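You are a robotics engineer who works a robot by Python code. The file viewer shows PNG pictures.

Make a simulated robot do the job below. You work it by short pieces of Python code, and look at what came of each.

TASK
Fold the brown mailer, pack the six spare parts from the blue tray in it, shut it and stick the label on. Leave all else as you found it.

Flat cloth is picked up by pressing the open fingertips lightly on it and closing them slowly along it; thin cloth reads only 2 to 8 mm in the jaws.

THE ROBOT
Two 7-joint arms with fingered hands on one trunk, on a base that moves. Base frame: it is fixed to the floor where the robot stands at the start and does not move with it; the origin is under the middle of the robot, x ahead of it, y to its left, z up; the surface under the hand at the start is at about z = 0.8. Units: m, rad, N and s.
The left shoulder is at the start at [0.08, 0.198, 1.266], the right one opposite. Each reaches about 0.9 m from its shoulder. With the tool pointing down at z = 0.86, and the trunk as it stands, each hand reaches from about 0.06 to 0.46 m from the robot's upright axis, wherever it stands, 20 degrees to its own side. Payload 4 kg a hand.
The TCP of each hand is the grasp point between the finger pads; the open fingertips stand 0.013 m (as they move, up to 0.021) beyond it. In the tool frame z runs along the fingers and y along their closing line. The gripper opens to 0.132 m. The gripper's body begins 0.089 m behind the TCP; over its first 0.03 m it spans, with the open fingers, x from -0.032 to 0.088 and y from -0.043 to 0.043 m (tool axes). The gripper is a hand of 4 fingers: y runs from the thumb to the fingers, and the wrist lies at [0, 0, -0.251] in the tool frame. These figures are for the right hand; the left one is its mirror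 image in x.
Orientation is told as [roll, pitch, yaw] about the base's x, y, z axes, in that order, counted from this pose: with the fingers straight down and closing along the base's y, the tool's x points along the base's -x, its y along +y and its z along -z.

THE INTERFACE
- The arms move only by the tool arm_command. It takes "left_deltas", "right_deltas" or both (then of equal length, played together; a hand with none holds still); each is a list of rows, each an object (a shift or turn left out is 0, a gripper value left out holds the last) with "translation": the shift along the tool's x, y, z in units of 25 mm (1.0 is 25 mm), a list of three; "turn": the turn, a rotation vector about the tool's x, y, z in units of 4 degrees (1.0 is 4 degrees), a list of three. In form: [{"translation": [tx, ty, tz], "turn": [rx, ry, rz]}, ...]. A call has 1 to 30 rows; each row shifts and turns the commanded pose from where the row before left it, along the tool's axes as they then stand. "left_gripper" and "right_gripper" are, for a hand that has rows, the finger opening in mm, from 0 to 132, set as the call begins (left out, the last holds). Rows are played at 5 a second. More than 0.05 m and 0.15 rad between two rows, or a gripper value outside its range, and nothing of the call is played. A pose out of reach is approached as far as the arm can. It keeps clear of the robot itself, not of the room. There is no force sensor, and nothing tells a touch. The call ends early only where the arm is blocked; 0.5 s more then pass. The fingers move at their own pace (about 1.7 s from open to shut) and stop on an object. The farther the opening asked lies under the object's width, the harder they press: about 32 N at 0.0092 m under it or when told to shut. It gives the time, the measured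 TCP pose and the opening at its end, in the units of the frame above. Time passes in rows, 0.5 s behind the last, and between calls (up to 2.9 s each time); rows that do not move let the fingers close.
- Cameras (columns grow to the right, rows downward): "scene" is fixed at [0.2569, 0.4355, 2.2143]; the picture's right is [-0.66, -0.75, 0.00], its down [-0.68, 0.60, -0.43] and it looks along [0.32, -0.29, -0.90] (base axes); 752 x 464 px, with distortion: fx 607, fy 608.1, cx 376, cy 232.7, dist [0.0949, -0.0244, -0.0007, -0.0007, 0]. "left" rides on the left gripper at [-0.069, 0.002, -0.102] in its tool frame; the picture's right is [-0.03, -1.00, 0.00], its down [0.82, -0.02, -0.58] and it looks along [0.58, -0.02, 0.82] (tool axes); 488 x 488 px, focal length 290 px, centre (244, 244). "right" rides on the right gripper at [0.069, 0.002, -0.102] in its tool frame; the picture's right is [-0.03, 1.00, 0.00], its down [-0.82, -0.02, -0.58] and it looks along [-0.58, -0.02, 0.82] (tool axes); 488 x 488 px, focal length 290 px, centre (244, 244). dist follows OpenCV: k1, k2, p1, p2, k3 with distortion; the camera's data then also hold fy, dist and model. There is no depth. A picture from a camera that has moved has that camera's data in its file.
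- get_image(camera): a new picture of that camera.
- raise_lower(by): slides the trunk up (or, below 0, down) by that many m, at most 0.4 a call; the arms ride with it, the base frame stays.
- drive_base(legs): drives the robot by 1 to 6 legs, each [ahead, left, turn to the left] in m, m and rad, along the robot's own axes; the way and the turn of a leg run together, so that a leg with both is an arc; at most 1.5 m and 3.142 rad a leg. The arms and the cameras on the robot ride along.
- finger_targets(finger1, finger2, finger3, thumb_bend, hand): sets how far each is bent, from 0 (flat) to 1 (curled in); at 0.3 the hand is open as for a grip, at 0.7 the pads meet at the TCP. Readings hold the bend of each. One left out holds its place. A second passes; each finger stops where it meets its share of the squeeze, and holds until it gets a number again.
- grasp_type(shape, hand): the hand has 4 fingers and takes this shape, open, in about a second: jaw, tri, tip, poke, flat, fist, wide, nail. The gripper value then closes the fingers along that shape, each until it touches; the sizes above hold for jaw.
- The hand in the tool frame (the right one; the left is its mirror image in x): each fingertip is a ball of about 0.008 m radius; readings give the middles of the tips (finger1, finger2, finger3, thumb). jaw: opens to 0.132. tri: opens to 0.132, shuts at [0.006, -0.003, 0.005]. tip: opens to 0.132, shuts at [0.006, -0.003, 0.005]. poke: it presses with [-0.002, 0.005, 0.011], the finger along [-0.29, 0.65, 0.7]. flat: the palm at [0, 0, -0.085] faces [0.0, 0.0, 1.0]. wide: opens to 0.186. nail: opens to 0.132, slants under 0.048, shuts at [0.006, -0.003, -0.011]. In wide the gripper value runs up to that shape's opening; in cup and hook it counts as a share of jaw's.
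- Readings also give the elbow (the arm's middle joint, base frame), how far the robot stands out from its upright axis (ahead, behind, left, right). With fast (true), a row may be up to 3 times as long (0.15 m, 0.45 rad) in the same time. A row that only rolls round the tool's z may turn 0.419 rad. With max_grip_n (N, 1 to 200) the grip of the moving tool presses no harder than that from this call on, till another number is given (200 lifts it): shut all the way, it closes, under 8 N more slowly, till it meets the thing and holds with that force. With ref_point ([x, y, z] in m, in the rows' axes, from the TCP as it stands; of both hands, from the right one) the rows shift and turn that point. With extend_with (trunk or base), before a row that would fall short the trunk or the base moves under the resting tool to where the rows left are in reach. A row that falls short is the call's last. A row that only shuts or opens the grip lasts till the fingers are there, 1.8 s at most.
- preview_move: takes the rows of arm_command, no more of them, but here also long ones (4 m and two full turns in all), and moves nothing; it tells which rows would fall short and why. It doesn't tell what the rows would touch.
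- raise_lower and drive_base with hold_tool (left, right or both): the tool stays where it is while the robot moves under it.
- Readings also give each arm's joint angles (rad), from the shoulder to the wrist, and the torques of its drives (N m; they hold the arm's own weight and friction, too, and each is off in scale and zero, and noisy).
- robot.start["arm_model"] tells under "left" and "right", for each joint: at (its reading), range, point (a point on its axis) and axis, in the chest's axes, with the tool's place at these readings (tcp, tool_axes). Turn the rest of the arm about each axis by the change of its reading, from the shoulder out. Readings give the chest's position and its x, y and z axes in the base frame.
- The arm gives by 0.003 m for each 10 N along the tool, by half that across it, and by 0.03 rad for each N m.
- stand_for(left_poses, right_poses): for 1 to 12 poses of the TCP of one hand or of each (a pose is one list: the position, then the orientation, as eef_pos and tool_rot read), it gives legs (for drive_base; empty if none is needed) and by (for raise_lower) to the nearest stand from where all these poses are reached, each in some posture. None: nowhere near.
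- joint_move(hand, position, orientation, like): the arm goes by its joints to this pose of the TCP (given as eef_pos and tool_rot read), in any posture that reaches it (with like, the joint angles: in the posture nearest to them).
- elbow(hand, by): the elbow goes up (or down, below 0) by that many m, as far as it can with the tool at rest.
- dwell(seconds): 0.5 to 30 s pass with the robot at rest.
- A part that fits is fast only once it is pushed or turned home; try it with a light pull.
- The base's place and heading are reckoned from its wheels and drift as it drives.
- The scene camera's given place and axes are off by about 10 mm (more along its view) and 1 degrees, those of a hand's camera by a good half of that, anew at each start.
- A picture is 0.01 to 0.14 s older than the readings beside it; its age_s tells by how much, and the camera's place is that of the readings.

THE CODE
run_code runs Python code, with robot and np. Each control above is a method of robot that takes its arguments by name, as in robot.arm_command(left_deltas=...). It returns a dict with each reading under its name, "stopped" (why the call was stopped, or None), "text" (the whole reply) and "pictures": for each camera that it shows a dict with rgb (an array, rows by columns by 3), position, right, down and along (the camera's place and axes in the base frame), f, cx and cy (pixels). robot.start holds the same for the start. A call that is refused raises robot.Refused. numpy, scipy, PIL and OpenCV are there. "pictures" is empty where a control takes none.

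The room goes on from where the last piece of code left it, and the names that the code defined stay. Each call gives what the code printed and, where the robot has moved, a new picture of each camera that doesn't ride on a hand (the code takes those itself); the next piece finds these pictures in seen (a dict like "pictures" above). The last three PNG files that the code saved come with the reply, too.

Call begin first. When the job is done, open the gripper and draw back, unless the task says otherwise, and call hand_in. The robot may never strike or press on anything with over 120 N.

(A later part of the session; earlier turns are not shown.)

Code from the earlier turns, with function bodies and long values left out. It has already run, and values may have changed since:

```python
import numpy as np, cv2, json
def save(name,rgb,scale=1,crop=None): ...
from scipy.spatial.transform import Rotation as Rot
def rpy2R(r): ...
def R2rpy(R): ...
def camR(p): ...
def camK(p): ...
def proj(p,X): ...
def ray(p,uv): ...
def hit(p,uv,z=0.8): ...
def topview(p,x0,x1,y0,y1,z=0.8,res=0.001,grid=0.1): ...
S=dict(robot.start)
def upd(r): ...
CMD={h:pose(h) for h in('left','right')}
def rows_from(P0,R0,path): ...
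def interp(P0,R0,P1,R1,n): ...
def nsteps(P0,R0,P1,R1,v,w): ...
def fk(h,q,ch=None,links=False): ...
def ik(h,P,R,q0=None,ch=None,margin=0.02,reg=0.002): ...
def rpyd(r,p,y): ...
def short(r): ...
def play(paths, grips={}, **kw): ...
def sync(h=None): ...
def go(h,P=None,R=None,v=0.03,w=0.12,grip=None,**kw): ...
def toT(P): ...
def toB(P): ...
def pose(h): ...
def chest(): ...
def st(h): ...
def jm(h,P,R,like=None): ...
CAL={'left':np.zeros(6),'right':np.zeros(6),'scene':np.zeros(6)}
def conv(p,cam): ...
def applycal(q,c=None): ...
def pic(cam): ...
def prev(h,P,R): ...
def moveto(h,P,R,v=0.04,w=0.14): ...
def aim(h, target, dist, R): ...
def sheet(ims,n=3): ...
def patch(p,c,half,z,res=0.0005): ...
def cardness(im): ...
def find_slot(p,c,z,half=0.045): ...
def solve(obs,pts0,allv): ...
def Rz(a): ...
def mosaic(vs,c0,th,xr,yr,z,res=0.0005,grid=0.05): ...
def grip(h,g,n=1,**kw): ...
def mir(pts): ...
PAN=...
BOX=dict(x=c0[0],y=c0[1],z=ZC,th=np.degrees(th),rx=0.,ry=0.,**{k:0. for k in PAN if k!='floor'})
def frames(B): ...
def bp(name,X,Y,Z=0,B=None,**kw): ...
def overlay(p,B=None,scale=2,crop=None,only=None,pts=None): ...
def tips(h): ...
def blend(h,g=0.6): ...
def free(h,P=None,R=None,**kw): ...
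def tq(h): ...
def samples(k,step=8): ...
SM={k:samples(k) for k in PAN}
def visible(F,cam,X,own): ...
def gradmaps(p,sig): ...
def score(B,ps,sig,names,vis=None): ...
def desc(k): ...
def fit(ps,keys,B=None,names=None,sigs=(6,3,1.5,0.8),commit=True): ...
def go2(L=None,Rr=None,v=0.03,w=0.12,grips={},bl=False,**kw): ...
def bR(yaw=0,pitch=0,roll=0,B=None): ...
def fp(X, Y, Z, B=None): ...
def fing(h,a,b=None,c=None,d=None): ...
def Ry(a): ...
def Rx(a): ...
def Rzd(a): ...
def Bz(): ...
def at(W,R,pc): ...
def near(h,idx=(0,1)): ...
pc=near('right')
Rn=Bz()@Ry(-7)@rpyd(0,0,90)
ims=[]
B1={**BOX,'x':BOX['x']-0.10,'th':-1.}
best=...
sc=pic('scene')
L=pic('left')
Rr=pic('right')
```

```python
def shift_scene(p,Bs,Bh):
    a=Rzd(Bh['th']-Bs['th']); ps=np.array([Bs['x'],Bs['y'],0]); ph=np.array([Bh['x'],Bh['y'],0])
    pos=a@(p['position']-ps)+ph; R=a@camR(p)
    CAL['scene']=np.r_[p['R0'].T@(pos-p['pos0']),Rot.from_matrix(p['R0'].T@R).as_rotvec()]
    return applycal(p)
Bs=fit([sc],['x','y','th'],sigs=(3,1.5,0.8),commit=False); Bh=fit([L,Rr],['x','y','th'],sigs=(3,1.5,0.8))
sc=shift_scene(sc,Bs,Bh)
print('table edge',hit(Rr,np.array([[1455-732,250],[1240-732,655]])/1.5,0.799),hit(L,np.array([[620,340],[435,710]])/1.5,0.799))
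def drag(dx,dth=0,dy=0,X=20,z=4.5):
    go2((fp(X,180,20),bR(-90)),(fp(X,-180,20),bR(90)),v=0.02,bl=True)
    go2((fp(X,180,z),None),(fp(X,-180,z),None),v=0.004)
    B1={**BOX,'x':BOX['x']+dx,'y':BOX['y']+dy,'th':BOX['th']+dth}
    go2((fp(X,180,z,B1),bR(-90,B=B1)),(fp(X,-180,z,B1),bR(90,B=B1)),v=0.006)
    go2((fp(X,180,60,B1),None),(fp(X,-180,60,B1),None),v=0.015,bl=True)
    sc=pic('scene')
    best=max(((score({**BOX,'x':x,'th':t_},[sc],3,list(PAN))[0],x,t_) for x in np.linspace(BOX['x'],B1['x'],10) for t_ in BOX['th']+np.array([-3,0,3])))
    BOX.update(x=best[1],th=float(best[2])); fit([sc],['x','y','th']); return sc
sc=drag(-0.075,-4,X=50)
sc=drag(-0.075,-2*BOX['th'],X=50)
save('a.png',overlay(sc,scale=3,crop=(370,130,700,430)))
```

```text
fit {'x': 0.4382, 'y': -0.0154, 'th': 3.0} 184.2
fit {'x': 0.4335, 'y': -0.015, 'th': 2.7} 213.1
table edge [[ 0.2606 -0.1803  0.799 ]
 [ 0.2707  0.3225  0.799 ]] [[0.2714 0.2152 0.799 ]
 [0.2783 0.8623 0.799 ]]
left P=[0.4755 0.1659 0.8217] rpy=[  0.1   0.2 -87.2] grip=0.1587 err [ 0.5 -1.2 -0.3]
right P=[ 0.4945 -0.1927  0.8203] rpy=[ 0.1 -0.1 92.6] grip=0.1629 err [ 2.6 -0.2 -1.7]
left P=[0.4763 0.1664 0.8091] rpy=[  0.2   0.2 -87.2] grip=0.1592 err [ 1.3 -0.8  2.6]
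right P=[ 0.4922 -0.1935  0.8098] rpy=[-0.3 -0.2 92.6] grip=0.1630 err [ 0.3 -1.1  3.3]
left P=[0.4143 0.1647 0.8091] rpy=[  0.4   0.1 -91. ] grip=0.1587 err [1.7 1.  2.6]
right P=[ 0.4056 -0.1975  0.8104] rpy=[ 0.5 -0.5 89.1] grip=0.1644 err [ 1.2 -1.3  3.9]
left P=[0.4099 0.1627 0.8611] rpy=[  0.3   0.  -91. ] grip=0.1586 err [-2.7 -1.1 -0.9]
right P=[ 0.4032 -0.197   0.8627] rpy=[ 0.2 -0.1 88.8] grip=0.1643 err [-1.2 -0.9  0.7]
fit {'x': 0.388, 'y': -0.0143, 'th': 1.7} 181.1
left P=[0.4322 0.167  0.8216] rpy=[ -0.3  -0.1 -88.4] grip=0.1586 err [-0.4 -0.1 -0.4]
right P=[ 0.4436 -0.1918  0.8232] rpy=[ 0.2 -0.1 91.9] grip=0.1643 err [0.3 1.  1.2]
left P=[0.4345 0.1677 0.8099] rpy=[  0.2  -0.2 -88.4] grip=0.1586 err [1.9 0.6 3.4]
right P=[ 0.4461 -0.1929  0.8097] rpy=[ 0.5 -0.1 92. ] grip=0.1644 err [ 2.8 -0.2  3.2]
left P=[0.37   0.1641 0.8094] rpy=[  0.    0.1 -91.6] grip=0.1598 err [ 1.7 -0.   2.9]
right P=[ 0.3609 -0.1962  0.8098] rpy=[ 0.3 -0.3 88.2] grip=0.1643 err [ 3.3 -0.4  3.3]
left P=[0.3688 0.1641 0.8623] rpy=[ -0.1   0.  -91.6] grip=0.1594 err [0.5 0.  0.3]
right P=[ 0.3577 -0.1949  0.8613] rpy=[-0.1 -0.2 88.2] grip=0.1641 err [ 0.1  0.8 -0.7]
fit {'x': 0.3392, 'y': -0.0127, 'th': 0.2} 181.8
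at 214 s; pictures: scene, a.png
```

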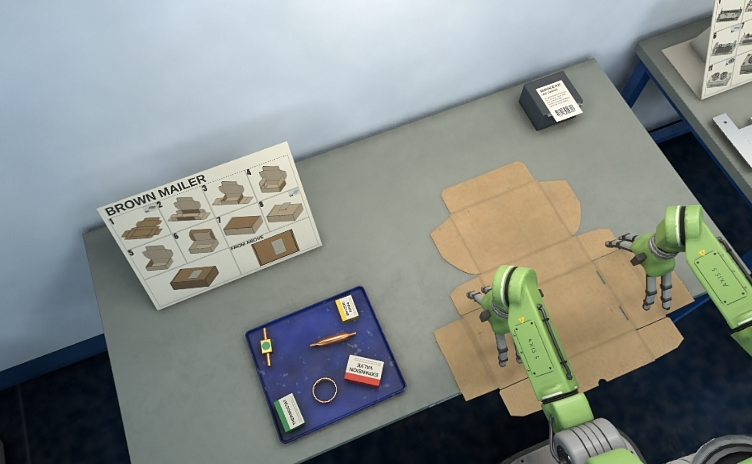

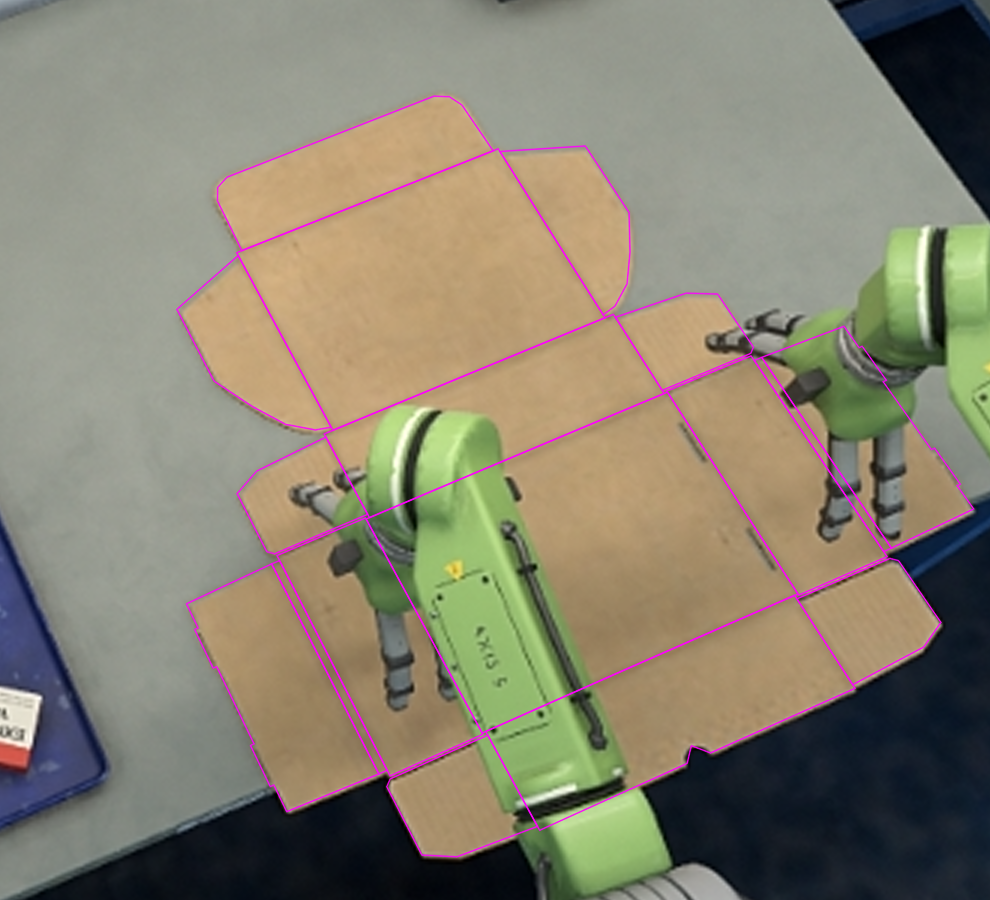

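```python
def hookshape(h,g=30,back=False):
    upd(robot.grasp_type(shape='nail',hand=h)); grip(h,g,8)
    if back: upd(robot.finger_targets(finger1=0.0,finger2=0.0,hand=h))
    else: upd(robot.finger_targets(finger3=0.0,thumb_bend=0.0,hand=h))
    upd(robot.dwell(seconds=2.5)); print(h,S[h+'_bend'],S[h+'_fingertips'])
go2((CMD['left'][0]+[0,0,0.03],None),(CMD['right'][0]+[0,0,0.03],None),bl=True)
upd(robot.grasp_type(shape='jaw',hand='left')); hookshape('right')
pc=near('right'); Rn=Bz()@Ry(-12)@rpyd(0,0,90)
for X,z in((-190,50),(-190,-14),(-158,-14)): print(ik('right',at(fp(X,-70,z),Rn,pc),Rn))
go2((fp(10,85,60),bR(0)),(at(fp(-170,-70,60),Rn,pc),Rn),grips={'left':30},bl=True)
print(S['left_joint angles'],S['right_joint angles'])
L=pic('left'); Rr=pic('right'); sc=pic('scene')
for p_ in(sc,L,Rr): fit([p_],['x','y','th'],sigs=(3,1.5,0.8),commit=False)
save('b.png',np.hstack([overlay(L,scale=1.5),overlay(Rr,scale=1.5,pts=tips('right'))]))
```

```text
left P=[0.3669 0.1618 0.8925] rpy=[ -0.1   0.  -91.6] grip=0.1593 err [-1.7 -2.3  0.3]
right P=[ 0.3581 -0.1934  0.8923] rpy=[-0.1 -0.2 88.2] grip=0.1641 err [0.5 1.8 0.7]
right [0.65, 0.65, 0.0, 0.16] [[0.0182, 0.0229, -0.0094], [-0.0181, 0.0241, -0.0109], [-0.0174, -0.1038, -0.0143], [0.0195, -0.0991, -0.011]]
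(array([-0.6561, -0.8823,  0.7693,  1.6513,  2.5215,  1.6406,  0.172 ]), np.float64(3.0126077868574183e-06), np.float64(1.2317849420139773e-05))
(array([-0.6563, -0.7615,  0.6356,  1.5003,  2.5971,  1.4322,  0.2763]), np.float64(7.5808250966778024e-06), np.float64(1.790036130746759e-05))
(array([-0.5672, -0.6839,  0.643 ,  1.4383,  2.6085,  1.4471,  0.175 ]), np.float64(6.736911393555567e-08), np.float64(3.528069256402941e-07))
left P=[0.3503 0.0731 0.8612] rpy=[-0.3 -0.2  0.2] grip=0.0297 err [ 1.5  0.7 -0.8]
right P=[ 0.1943 -0.085   0.8559] rpy=[-12.2   0.2  90.2] grip=0.1067 err [-0.2 -1.8 -1.1]
[-0.305, -0.178, 0.726, 1.098, 0.672, -2.011, 2.55] [-0.6, -0.846, 0.785, 1.637, 2.508, 1.682, 0.093]
fit {'x': 0.3393, 'y': -0.0112, 'th': 0.1} 186.9
fit {'x': 0.3408, 'y': -0.0171, 'th': -0.1} 33.4
fit {'x': 0.3386, 'y': -0.0185, 'th': 0.4} 84.2
at 227 s; pictures: scene, b.png
```

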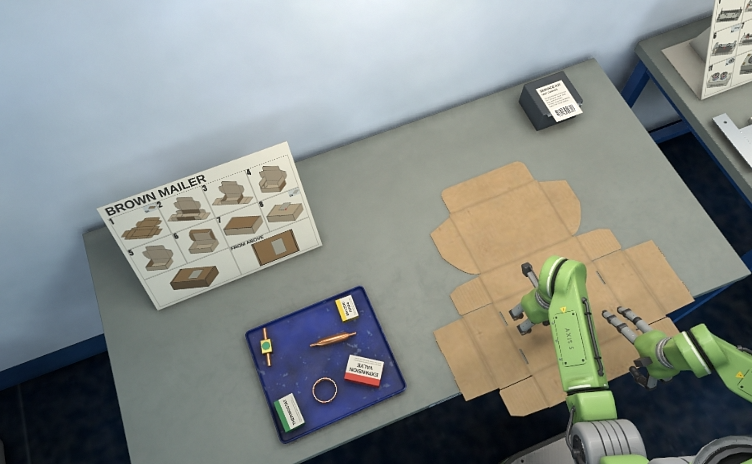

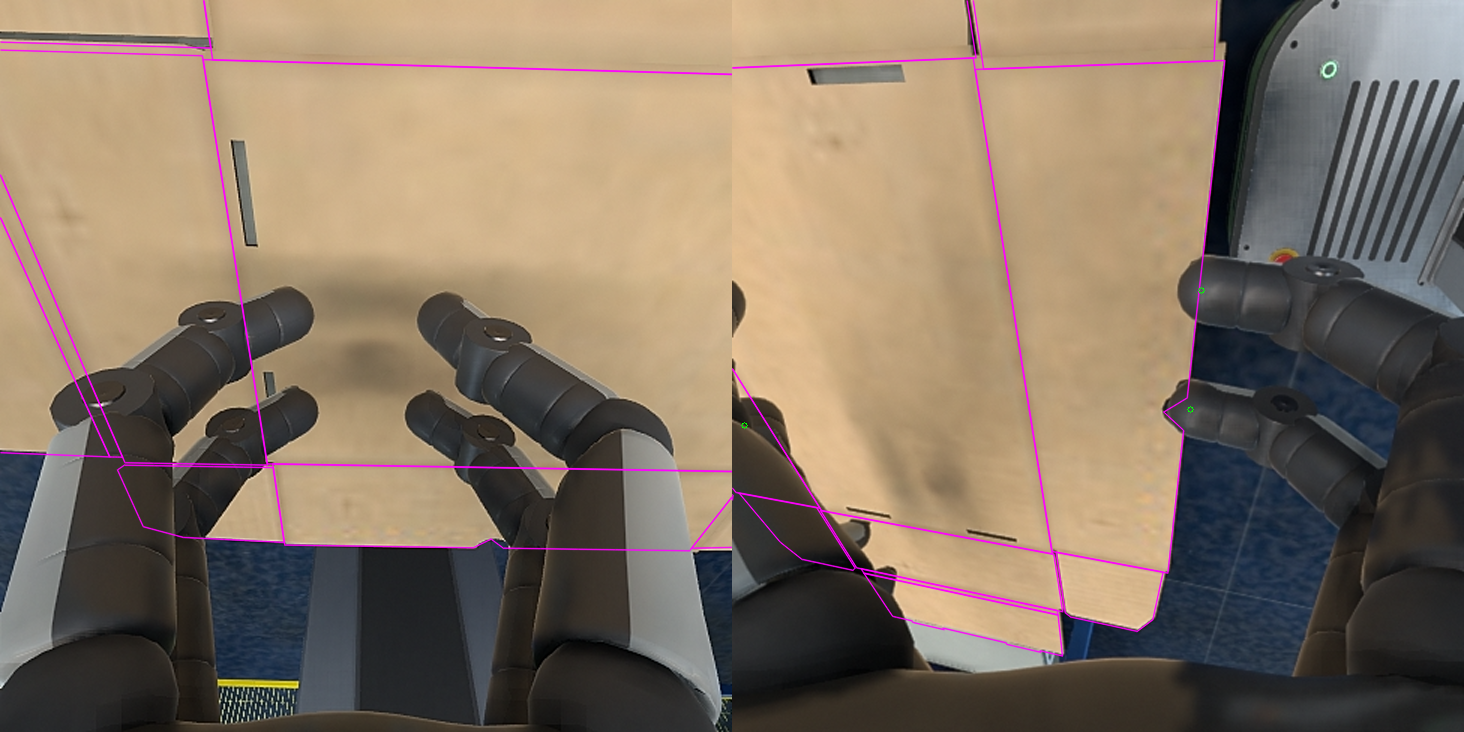

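```python
BOX.update(x=0.339,y=-0.018,th=0.2)
go2((fp(10,85,24),None),(at(fp(-186,-70,20),Rn,pc),Rn),v=0.015,bl=True)
go2((fp(10,85,12),None),(at(fp(-186,-70,-14),Rn,pc),Rn),v=0.006); print(tq('left'),tips('right'))
go('right',at(fp(-158,-70,-14),Rn,pc),Rn,v=0.008)
def arc(h,name,X,Y,Z,key,a0,a1,Rf,pc,step=5,extra=None):
    n=max(1,int(np.ceil(abs(a1-a0)/step))); path=[]
    for a in np.linspace(a0,a1,n+1)[1:]:
        R=Rf(a) if callable(Rf) else Rf
        path.append((at(bp(name,X,Y,Z,**{key:a,**(extra(a) if extra else {})}),R,pc),R))
    return path
ims=[]
play({'right':arc('right','front',-158,-70,-11,'front',0,45,Rn,pc)}); BOX['front']=45; ims.append(overlay(pic('right'),scale=1)); print(tq('right'))
play({'right':arc('right','front',-158,-70,-11,'front',45,100,Rn,pc)}); BOX['front']=100; ims.append(overlay(pic('right'),scale=1)); print(tq('right'))
play({'right':arc('right','front',-158,-70,-11,'front',100,30,Rn,pc,step=10)}); upd(robot.dwell(seconds=1))
Rr=pic('right'); sc=pic('scene'); L=pic('left')
def scan(ps,key,vals,names=None,sig=2):
    names=names or desc(key); s_=[score({**BOX,key:float(v)},ps,sig,names)[0] for v in vals]; i=int(np.argmax(s_)); BOX[key]=float(vals[i]); print(key,vals[i],round(s_[i],1)); return s_
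scan([Rr,sc,L],'front',np.arange(20,110,2))
ims.append(overlay(Rr,scale=1)); ims.append(overlay(L,scale=1))
save('b.png',sheet(ims,2),1.3)
```

```text
left P=[0.3487 0.0679 0.8253] rpy=[-0.2 -0.2  0.2] grip=0.0297 err [-0.   0.9 -0.7]
right P=[ 0.1792 -0.089   0.815 ] rpy=[-12.1   0.2  90.2] grip=0.1067 err [ 0.8 -0.5 -2. ]
left P=[0.3483 0.0668 0.8169] rpy=[-0.3 -0.3 -0. ] grip=0.0302 err [-0.4 -0.2  2.9]
right P=[ 0.1768 -0.089   0.7824] rpy=[-12.1   0.2  90.2] grip=0.1067 err [-1.6 -0.5 -0.6]
[-0.18  9.41  7.86  4.48  0.2  -0.06 -0.04] [[ 0.1525 -0.1073  0.7868]
 [ 0.1517 -0.0711  0.7883]
 [ 0.2752 -0.0711  0.8181]
 [ 0.2714 -0.108   0.814 ]]
right P=[ 0.2056 -0.0887  0.7822] rpy=[-12.1   0.2  90.2] grip=0.1067 err [-0.8 -0.3 -0.8]
[-0.64  2.32 11.51  7.77  0.15 -0.71  0.01]
[-0.81  4.59 11.37  6.51  0.35 -0.82  0.11]
front 38 9.5
at 240 s; pictures: scene, b.png
```

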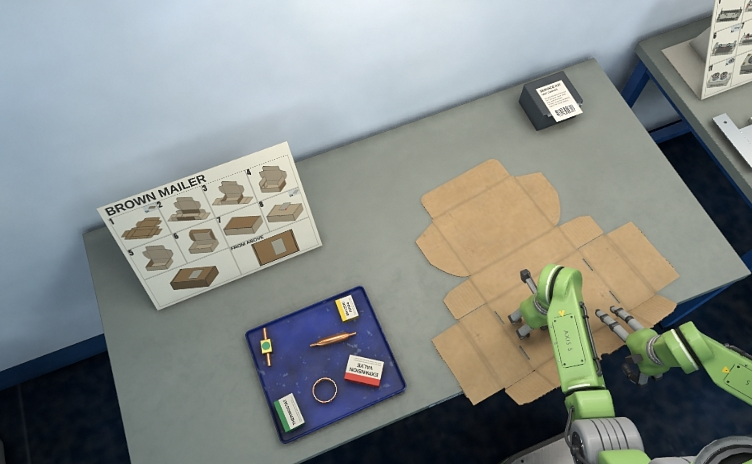

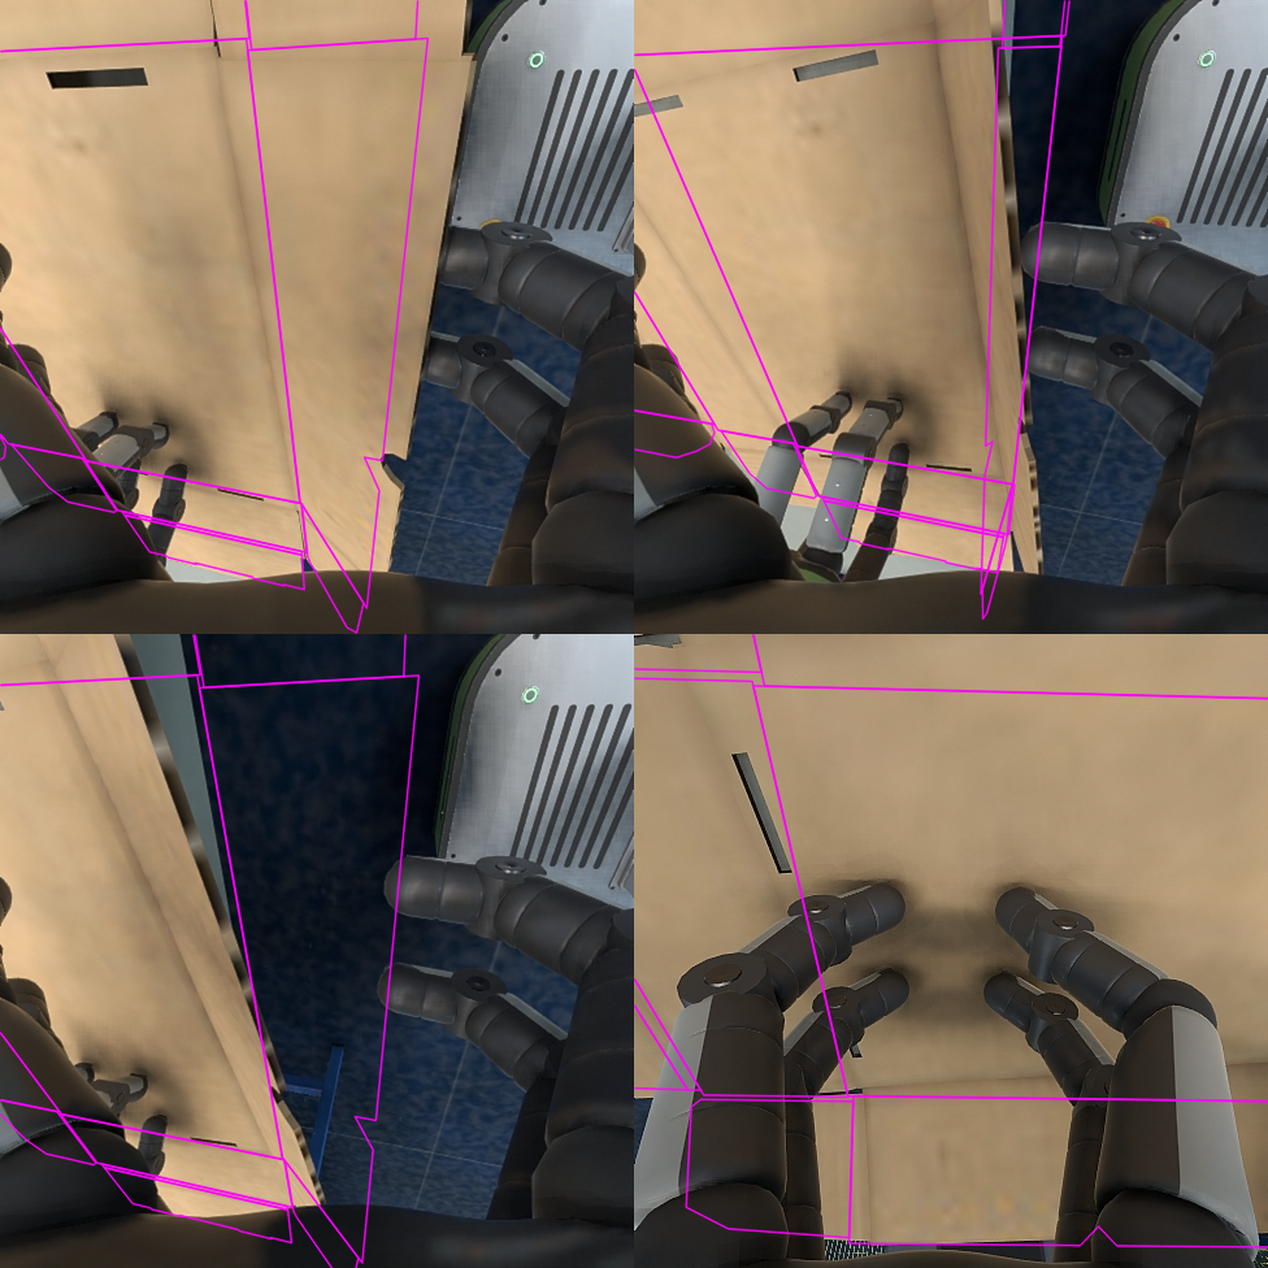

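```python
def locate(ps,dx=0.03,dth=12,names=None,n=7):
    names=names or ['floor','back','lid','dL','dR','tuck','sL','iL','sR','iR','eBL','eBR']
    _,V=score(BOX,ps,4,names)
    c=[(score({**BOX,'x':BOX['x']+a,'y':BOX['y']+b,'th':BOX['th']+t_},ps,4,names,V)[0],a,b,t_) for a in np.linspace(-dx,dx,n) for b in np.linspace(-dx,dx,n) for t_ in np.linspace(-dth,dth,9)]
    _,a,b,t_=max(c); BOX['x']+=a; BOX['y']+=b; BOX['th']+=t_
    fit(ps,['x','y','th'],names=names,sigs=(4,2,1))
locate([sc]); scan([Rr,sc,L],'front',np.arange(10,110,2),sig=3)
fit([sc,L,Rr],['x','y','th','front'],sigs=(3,1.5,0.8))
save('a.png',overlay(sc,scale=3,crop=(390,130,700,430))); save('b.png',np.hstack([overlay(L,scale=1.5),overlay(Rr,scale=1.5)]))
```

```text
fit {'x': 0.3624, 'y': -0.0091, 'th': 7.7} 158.3
front 44 31.4
fit {'x': 0.3646, 'y': -0.0104, 'th': 7.9, 'front': 42.6} 241.2
at 240 s; pictures: a.png, b.png
```

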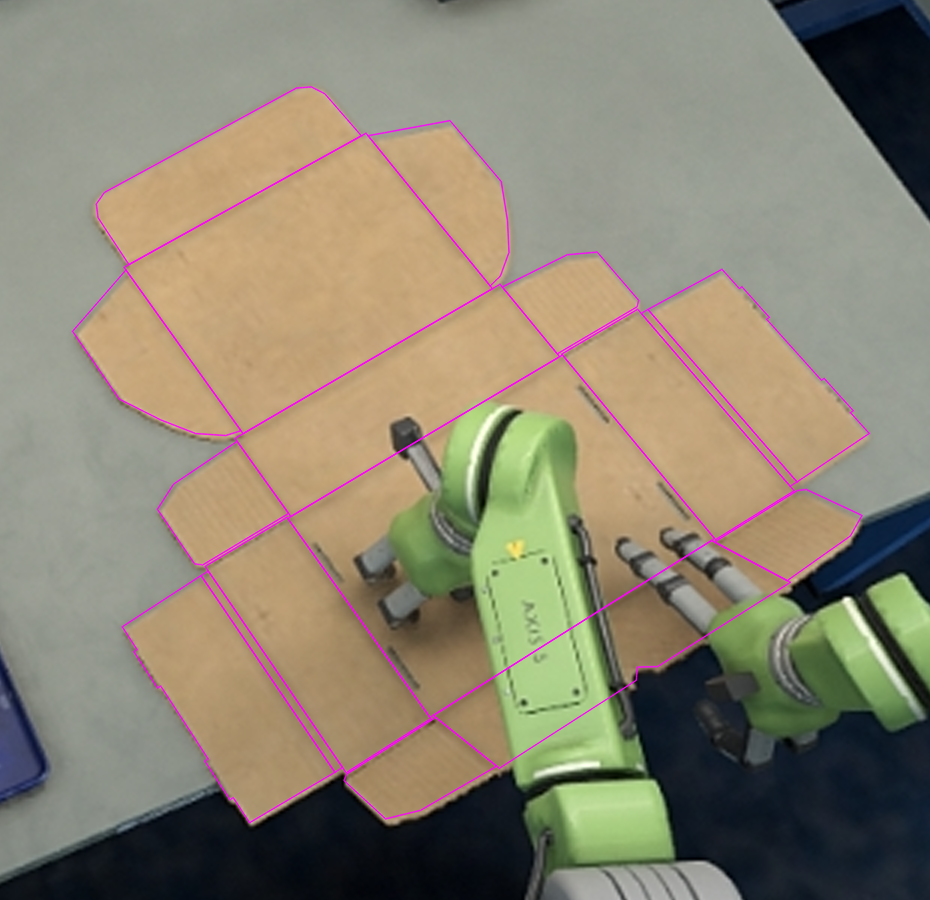

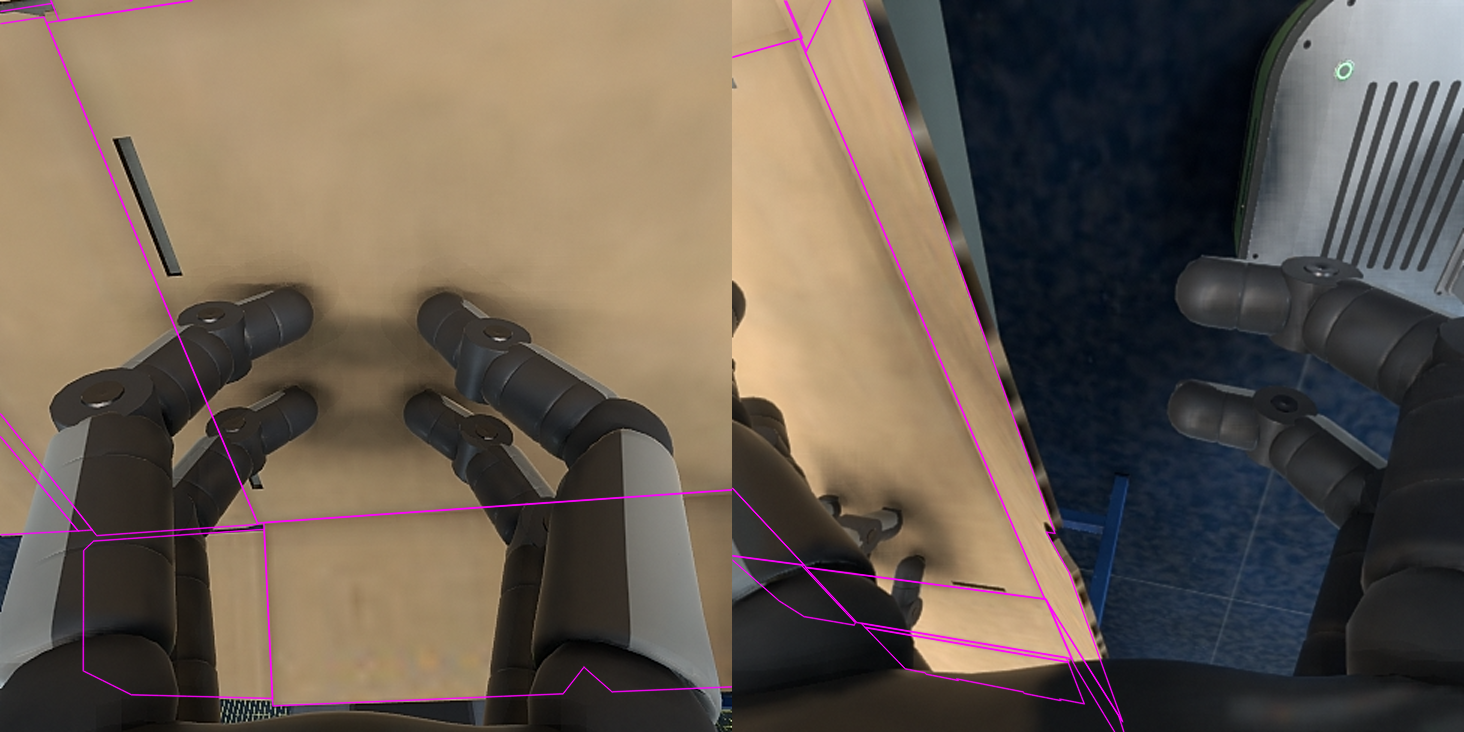

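```python
go('left',CMD['left'][0]+[0,0,0.04],v=0.01); blend('left')
grip('left',132,6)
Rn=Bz()@Ry(-12)@rpyd(0,0,90)
go2((fp(-5,50,30),bR(0)),(at(bp('front',-158,-85,-25),Rn,pc),Rn),v=0.015,bl=True); print(S['left_joint angles'],S['right_joint angles'],tq('left'))
L=pic('left'); Rr=pic('right'); fit([L,Rr],['x','y','th','front'],sigs=(3,1.5,0.8),commit=False)
go('left',fp(-5,50,6),v=0.004); print(tq('left'),S['left_fingertips'])
ims=[]
play({'right':arc('right','front',-158,-85,-11,'front',40,90,Rn,pc)}); BOX['front']=90; ims.append(overlay(pic('right'),scale=1)); print(tq('right'))
play({'right':arc('right','front',-158,-85,-11,'front',90,112,Rn,pc,step=3)}); BOX['front']=112; Rr1=pic('right'); ims.append(overlay(Rr1,scale=1)); print(tq('right'))
play({'right':arc('right','front',-158,-85,-11,'front',112,60,Rn,pc,step=8)}); upd(robot.dwell(seconds=1))
Rr=pic('right'); sc=pic('scene'); L=pic('left')
scan([Rr,sc,L],'front',np.arange(50,110,2)); fit([L,Rr],['x','y','th','front'],sigs=(3,1.5,0.8))
ims.append(overlay(Rr,scale=1)); ims.append(overlay(L,scale=1))
save('b.png',sheet(ims,2),1.3)
```

```text
left P=[0.35   0.0672 0.8552] rpy=[-0.2 -0.3  0.2] grip=0.0297 err [1.3 0.2 1.2]
left P=[0.352  0.0385 0.8321] rpy=[0.1 0.2 7.8] grip=0.1306 err [-0.8  0.   0.1]
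right P=[ 0.2442 -0.1143  0.8219] rpy=[-11.9  -0.1  97.7] grip=0.1062 err [-0.8 -1.6 -1.3]
[-0.389, -0.079, 0.635, 0.995, 0.602, -1.888, 2.704] [-0.349, -0.717, 0.757, 1.466, 2.644, 1.548, -0.237] [ 0.53 13.37 10.16  5.95  0.14  0.1  -0.11]
fit {'x': 0.3643, 'y': -0.0082, 'th': 7.9, 'front': 42.2} 61.8
left P=[0.3524 0.0391 0.8147] rpy=[-0.2 -0.1  7.9] grip=0.1317 err [-0.4  0.7  6.7]
[-0.14  8.42  6.13  2.71  0.2   0.36 -0.07] [[-0.018, 0.0745, 0.0053], [0.0178, 0.0752, 0.0051], [0.0181, -0.0753, 0.0051], [-0.0183, -0.0738, 0.0055]]
[-0.95  5.68 12.94  7.46  0.38 -1.02  0.05]
[-1.3   7.54 12.86  7.11  0.39 -1.06  0.07]
front 68 28.8
fit {'x': 0.3676, 'y': -0.013, 'th': 9.0, 'front': 64.6} 58.9
at 254 s; pictures: scene, b.png
```

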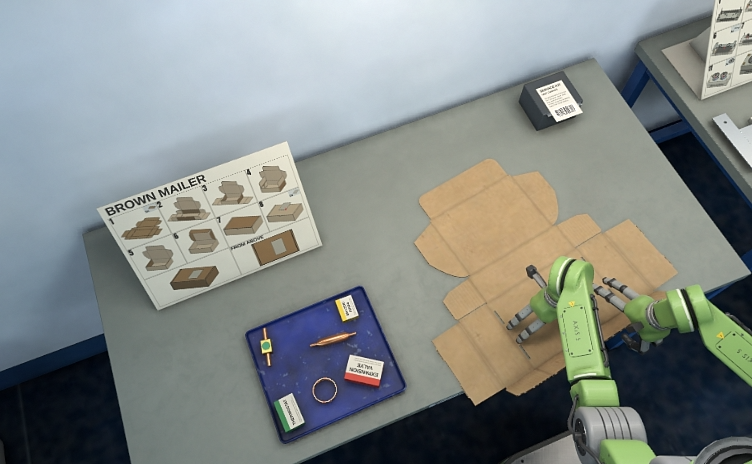

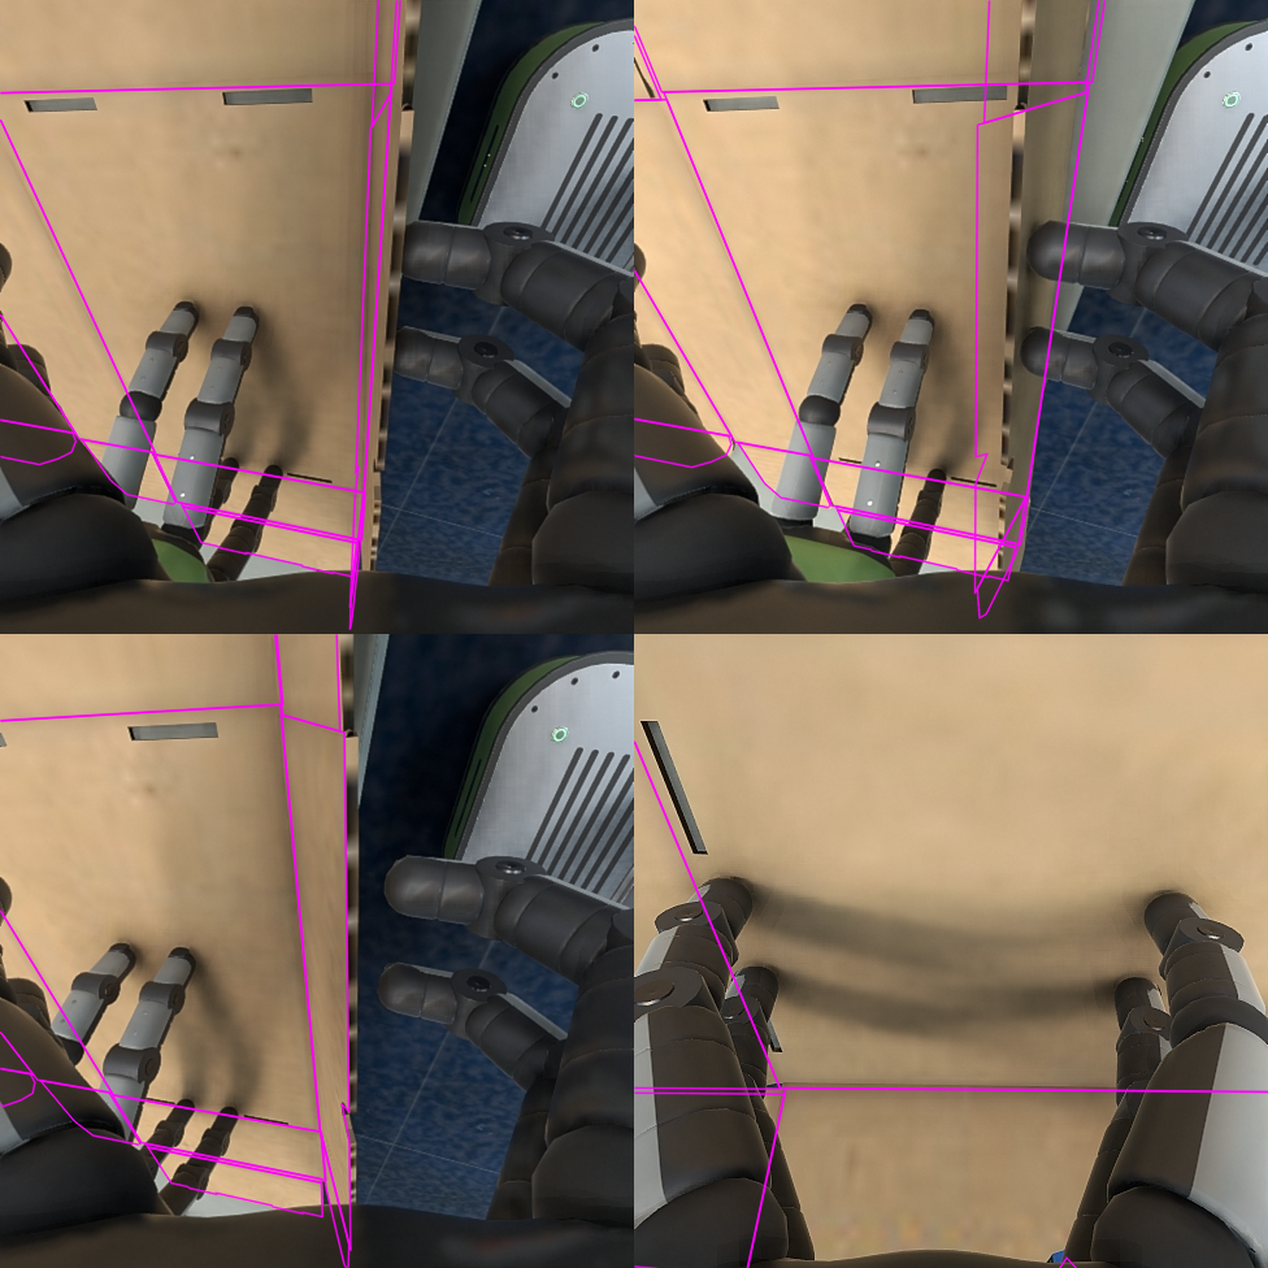

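```python
go('left',CMD['left'][0]+[0,0,0.018],v=0.006); blend('left')
go('left',fp(35,48,24),bR(0),v=0.015); blend('left')
go('left',fp(35,48,6),v=0.005); print(tq('left'))
Rn=Bz()@Ry(-10)@rpyd(0,0,90)
ims=[]
play({'right':arc('right','front',-158,-85,-11,'front',60,140,Rn,pc,step=4)}); BOX['front']=135; Rr1=pic('right'); print(tq('right'))
B_=fit([Rr1],['x','y','th','front'],sigs=(3,1.5,0.8),commit=False); ims.append(overlay(Rr1,B_,scale=1))
upd(robot.dwell(seconds=2)); print(tq('right')); ims.append(overlay(pic('left'),B_,scale=1))
play({'right':arc('right','front',-158,-85,-11,'front',140,72,Rn,pc,step=8)}); upd(robot.dwell(seconds=1))
Rr=pic('right'); sc=pic('scene'); L=pic('left')
scan([Rr,sc,L],'front',np.arange(60,110,2)); fit([L,Rr],['x','y','th','front'],sigs=(3,1.5,0.8))
ims.append(overlay(Rr,scale=1)); ims.append(overlay(L,scale=1))
save('b.png',sheet(ims,2),1.3)
```

```text
left P=[0.3527 0.0393 0.8246] rpy=[0.1 0.2 7.8] grip=0.1320 err [-0.1  0.9 -1.4]
left P=[0.396  0.0411 0.8264] rpy=[0.1 0.1 8.8] grip=0.1319 err [1.3 1.2 0.4]
left P=[0.396  0.038  0.8138] rpy=[-0.2 -0.3  8.9] grip=0.1310 err [ 1.3 -1.8  5.8]
[-0.52 11.18  6.14  2.55  0.15  0.12  0.03]
[-1.02  8.04 12.03  6.15  0.24 -1.15  0.06]
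fit {'x': 0.3682, 'y': -0.0093, 'th': 9.9, 'front': 135.3} 60.1
[-1.46  7.84 11.94  5.83  0.46 -0.86  0.04]
front 98 24.6
fit {'x': 0.3697, 'y': -0.0085, 'th': 9.9, 'front': 98.2} 59.8
at 267 s; pictures: scene, b.png
```

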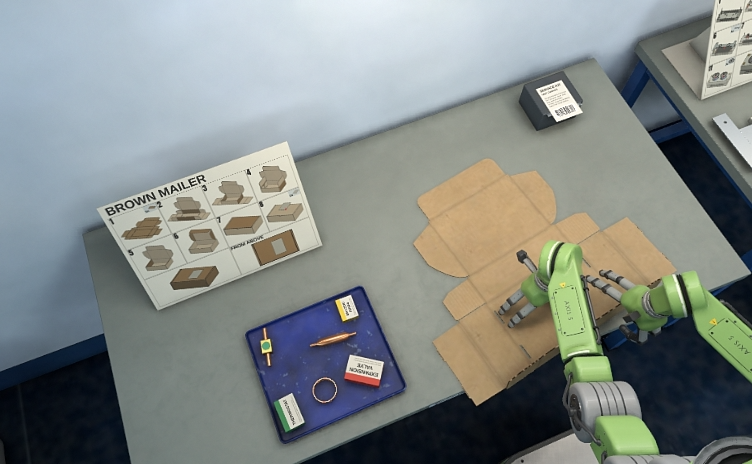

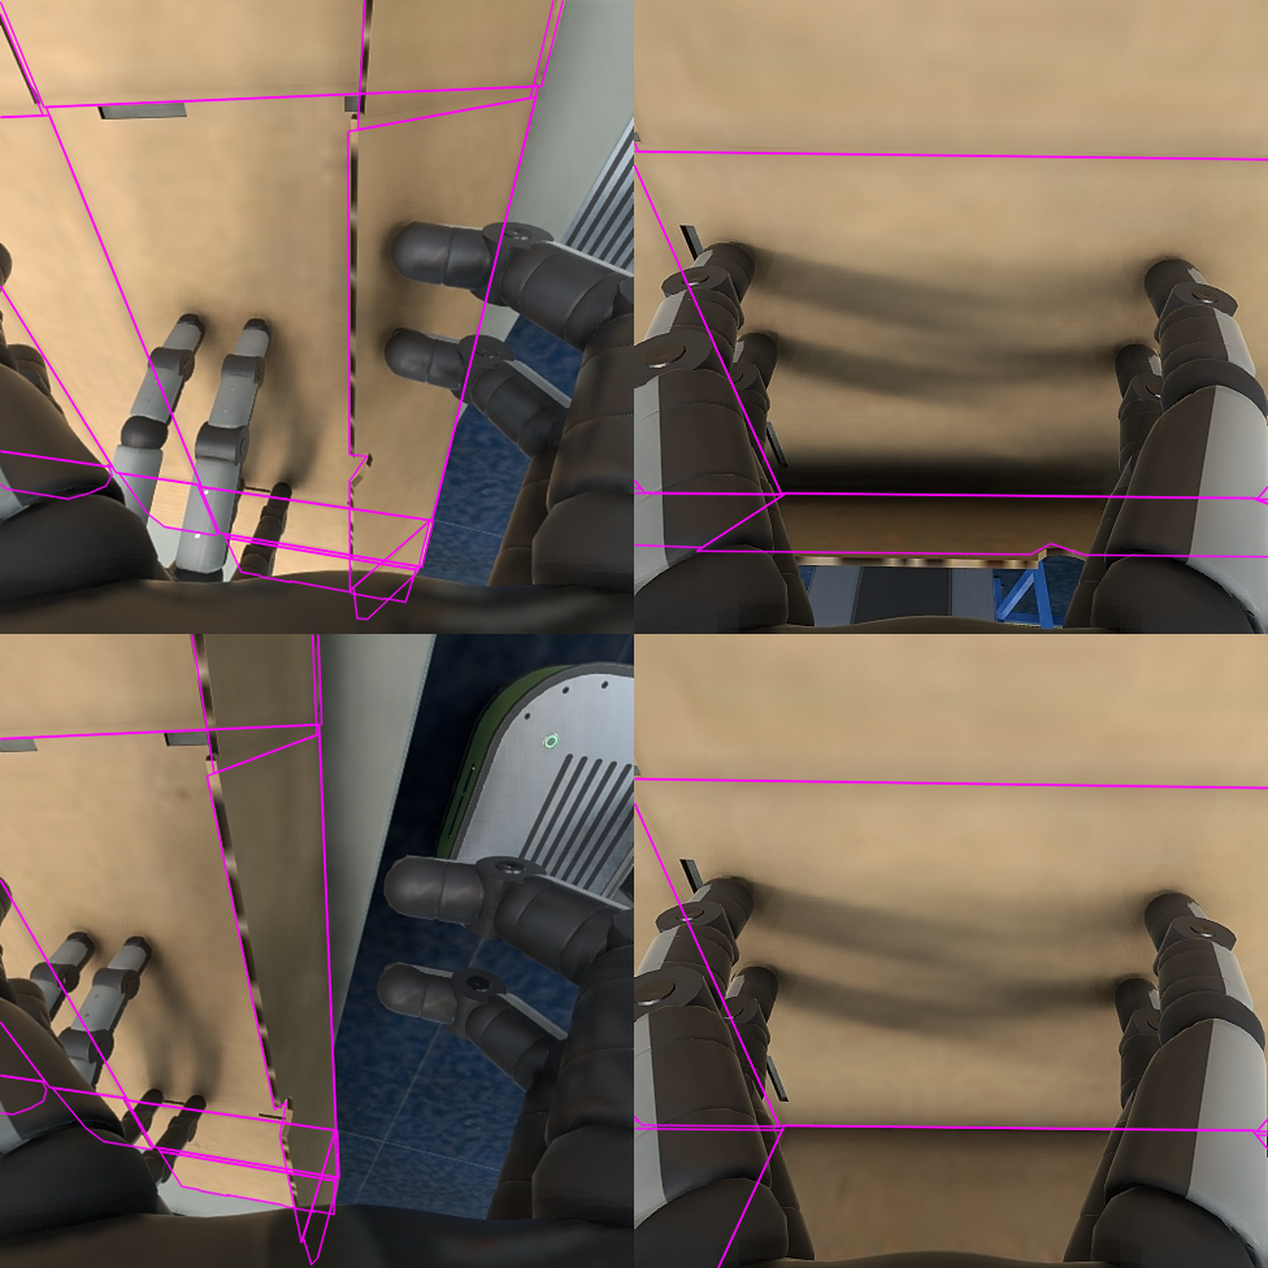

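```python
for t in(5,15):
    upd(robot.dwell(seconds=t)); Rr=pic('right'); L=pic('left'); fit([L,Rr],['front'],sigs=(1.5,0.8),names=['front','eFR','eFL'])
save('b.png',overlay(Rr,scale=2))
```

```text
fit {'front': 98.2} 23.4
fit {'front': 98.1} 22.7
at 287 s; pictures: scene, b.png
```

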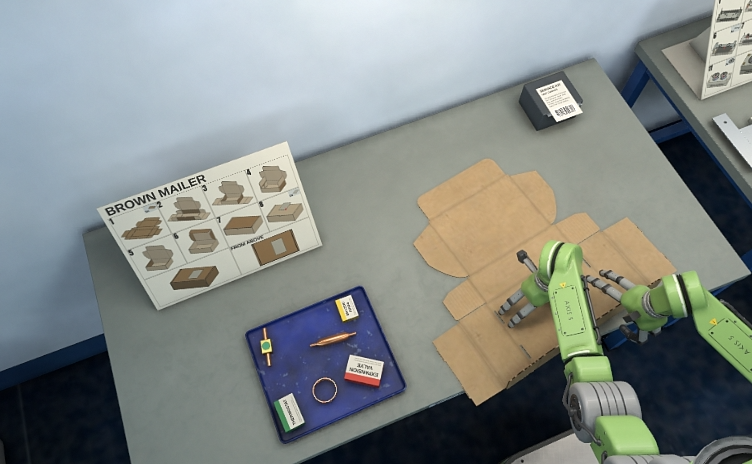

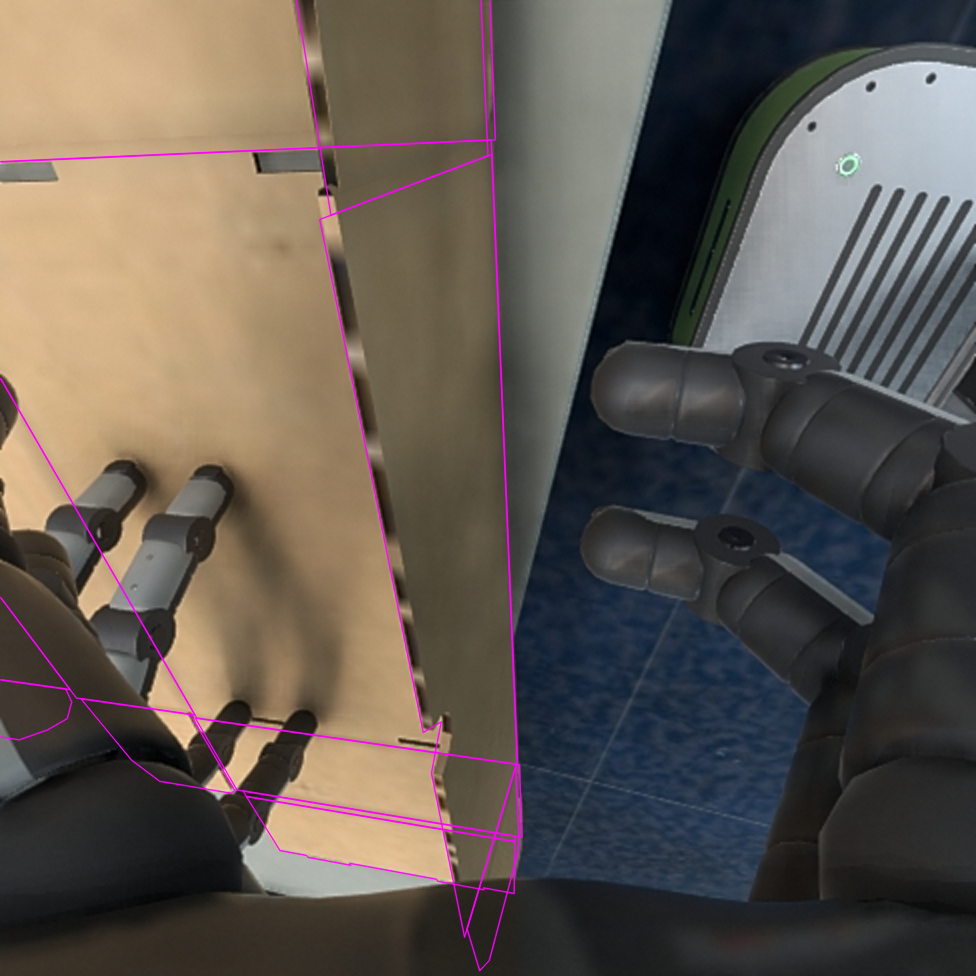

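```python
SLOTS=[[(sx*30,sy*129.5),(sx*67,sy*129.5),(sx*67,sy*134.5),(sx*30,sy*134.5)] for sx in(1,-1) for sy in(1,-1)]
a_,d_=samples('floor')
ex=[(x,y,0) for s_ in SLOTS for y in(s_[0][1],s_[2][1]) for x in np.linspace(s_[0][0],s_[1][0],8)[1:-1]]; ed=[(1,0,0)]*len(ex)
ex2=[(x,(s_[0][1]+s_[2][1])/2+dy,0) for s_ in SLOTS for x in(s_[0][0],s_[1][0]) for dy in(-1,0,1)]
SM['floor']=(np.r_[a_,np.array(ex+ex2)/1000],np.r_[d_,np.array(ed+[(0,1,0)]*len(ex2),float)])
fit([L,Rr],['x','y','th','front'],sigs=(3,1.5,0.8))
go('right',CMD['right'][0]+[0,0,0.05],v=0.015); blend('right')
upd(robot.grasp_type(shape='jaw',hand='right')); grip('right',132,3)
pf=near('right',(2,3)); print(pf); Rv=bR(90)
free('right',at(bp('front',-200,-85,22),Rv,pf),Rv,v=0.02); free('right',at(bp('front',-156,-85,16),Rv,pf),Rv,v=0.015)
def meas(keys,names=None,cams=('left','right'),**kw):
    global L,Rr,sc
    ps=[]
    if 'left' in cams: L=pic('left'); ps.append(L)
    if 'right' in cams: Rr=pic('right'); ps.append(Rr)
    if 'scene' in cams: sc=pic('scene'); ps.append(sc)
    return fit(ps,keys,names=names,sigs=(4,2,1),**kw)
for amin in(66,58):
    play({'right':arc('right','front',-156,-85,8,'front',100,amin,Rv,pf,step=5)}); print(tq('right'))
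    play({'right':arc('right','front',-156,-85,8,'front',amin,106,Rv,pf,step=8)})
    meas(['x','y','th','front'])
    if BOX['front']<91: break
save('b.png',np.hstack([overlay(L,scale=1.5),overlay(Rr,scale=1.5)]))
```

```text
fit {'x': 0.3702, 'y': -0.0113, 'th': 10.0, 'front': 98.0} 84.1
right P=[ 0.2839 -0.111   0.9063] rpy=[-10.   -0.2  98.8] grip=0.1063 err [-0.3  1.2  0.8]
[ 0.     -0.074   0.0052]
right P=[ 0.2562 -0.1167  0.9118] rpy=[  0.   0. 100.] grip=0.1310 err [-1.4  0.7  0.7]
right P=[ 0.2452 -0.1201  0.8682] rpy=[  0.1   0.  100. ] grip=0.1310 err [-0.6 -0.7 -0.2]
[-0.99  0.23  7.84  5.    0.54  0.2  -0.04]
fit {'x': 0.3699, 'y': -0.0124, 'th': 10.3, 'front': 101.3} 37.0
[-0.67  0.3   7.73  4.31  0.19  0.28  0.05]
fit {'x': 0.3727, 'y': -0.0095, 'th': 11.9, 'front': 94.8} 51.5
at 299 s; pictures: scene, b.png
```

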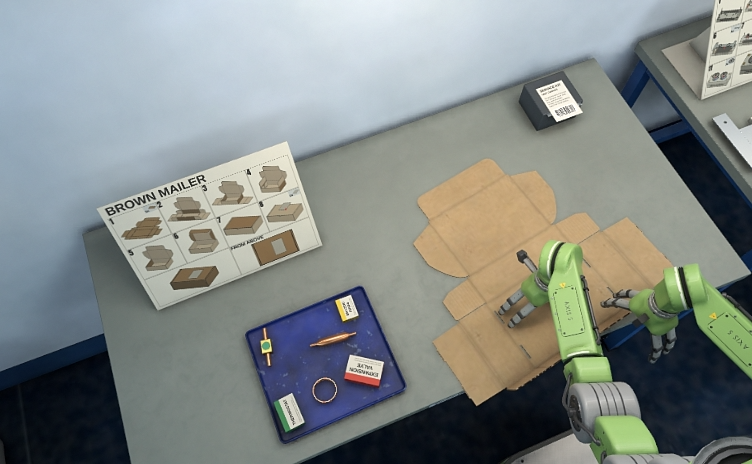

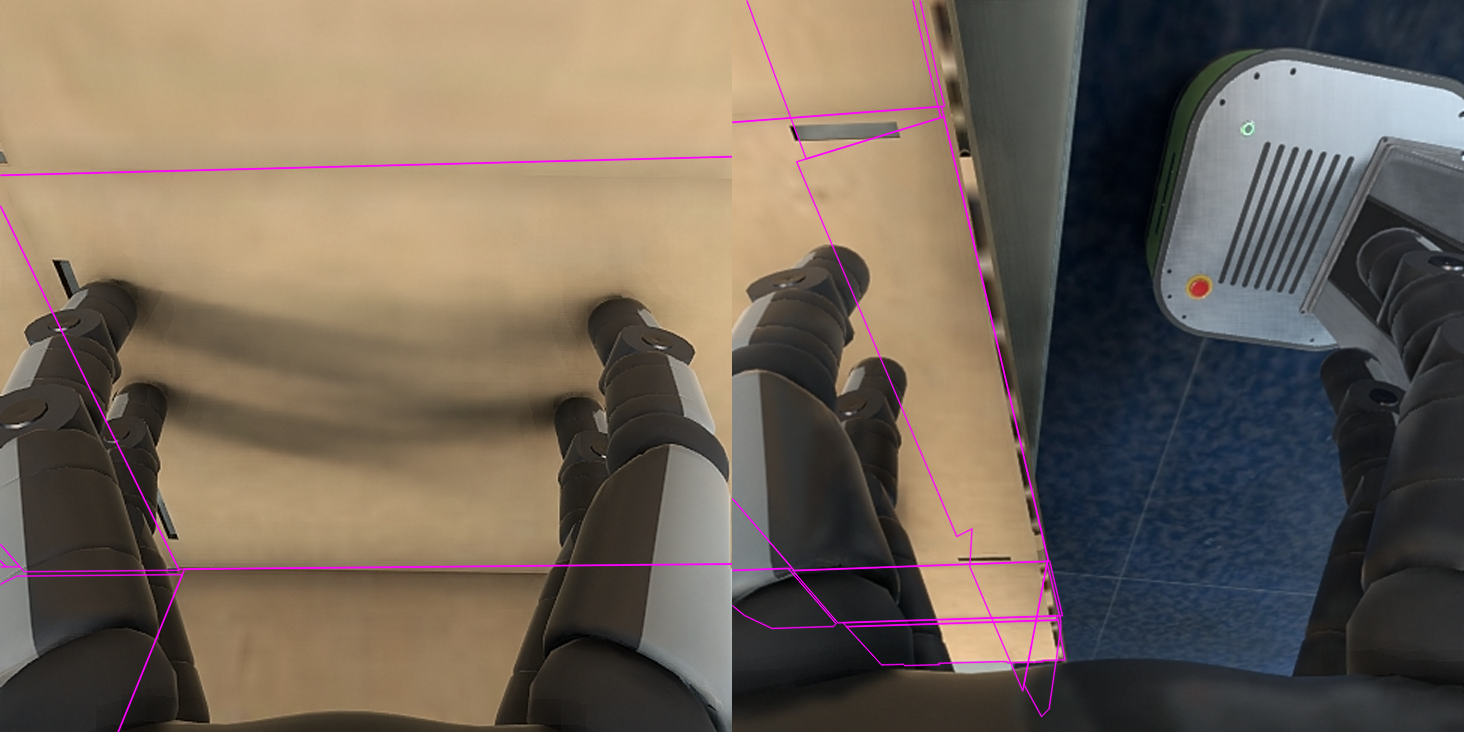

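```python
BOX.update(x=0.3702,y=-0.0113,th=10.0)
scan([Rr,L],'front',np.arange(55,105,1.5)); fit([L,Rr],['x','y','th','front'],sigs=(1.5,0.8))
save('b.png',np.hstack([overlay(L,scale=1.5),overlay(Rr,scale=1.5)]))
```

```text
front 74.5 28.6
fit {'x': 0.3695, 'y': -0.0128, 'th': 10.2, 'front': 74.9} 104.9
at 299 s; pictures: b.png
```

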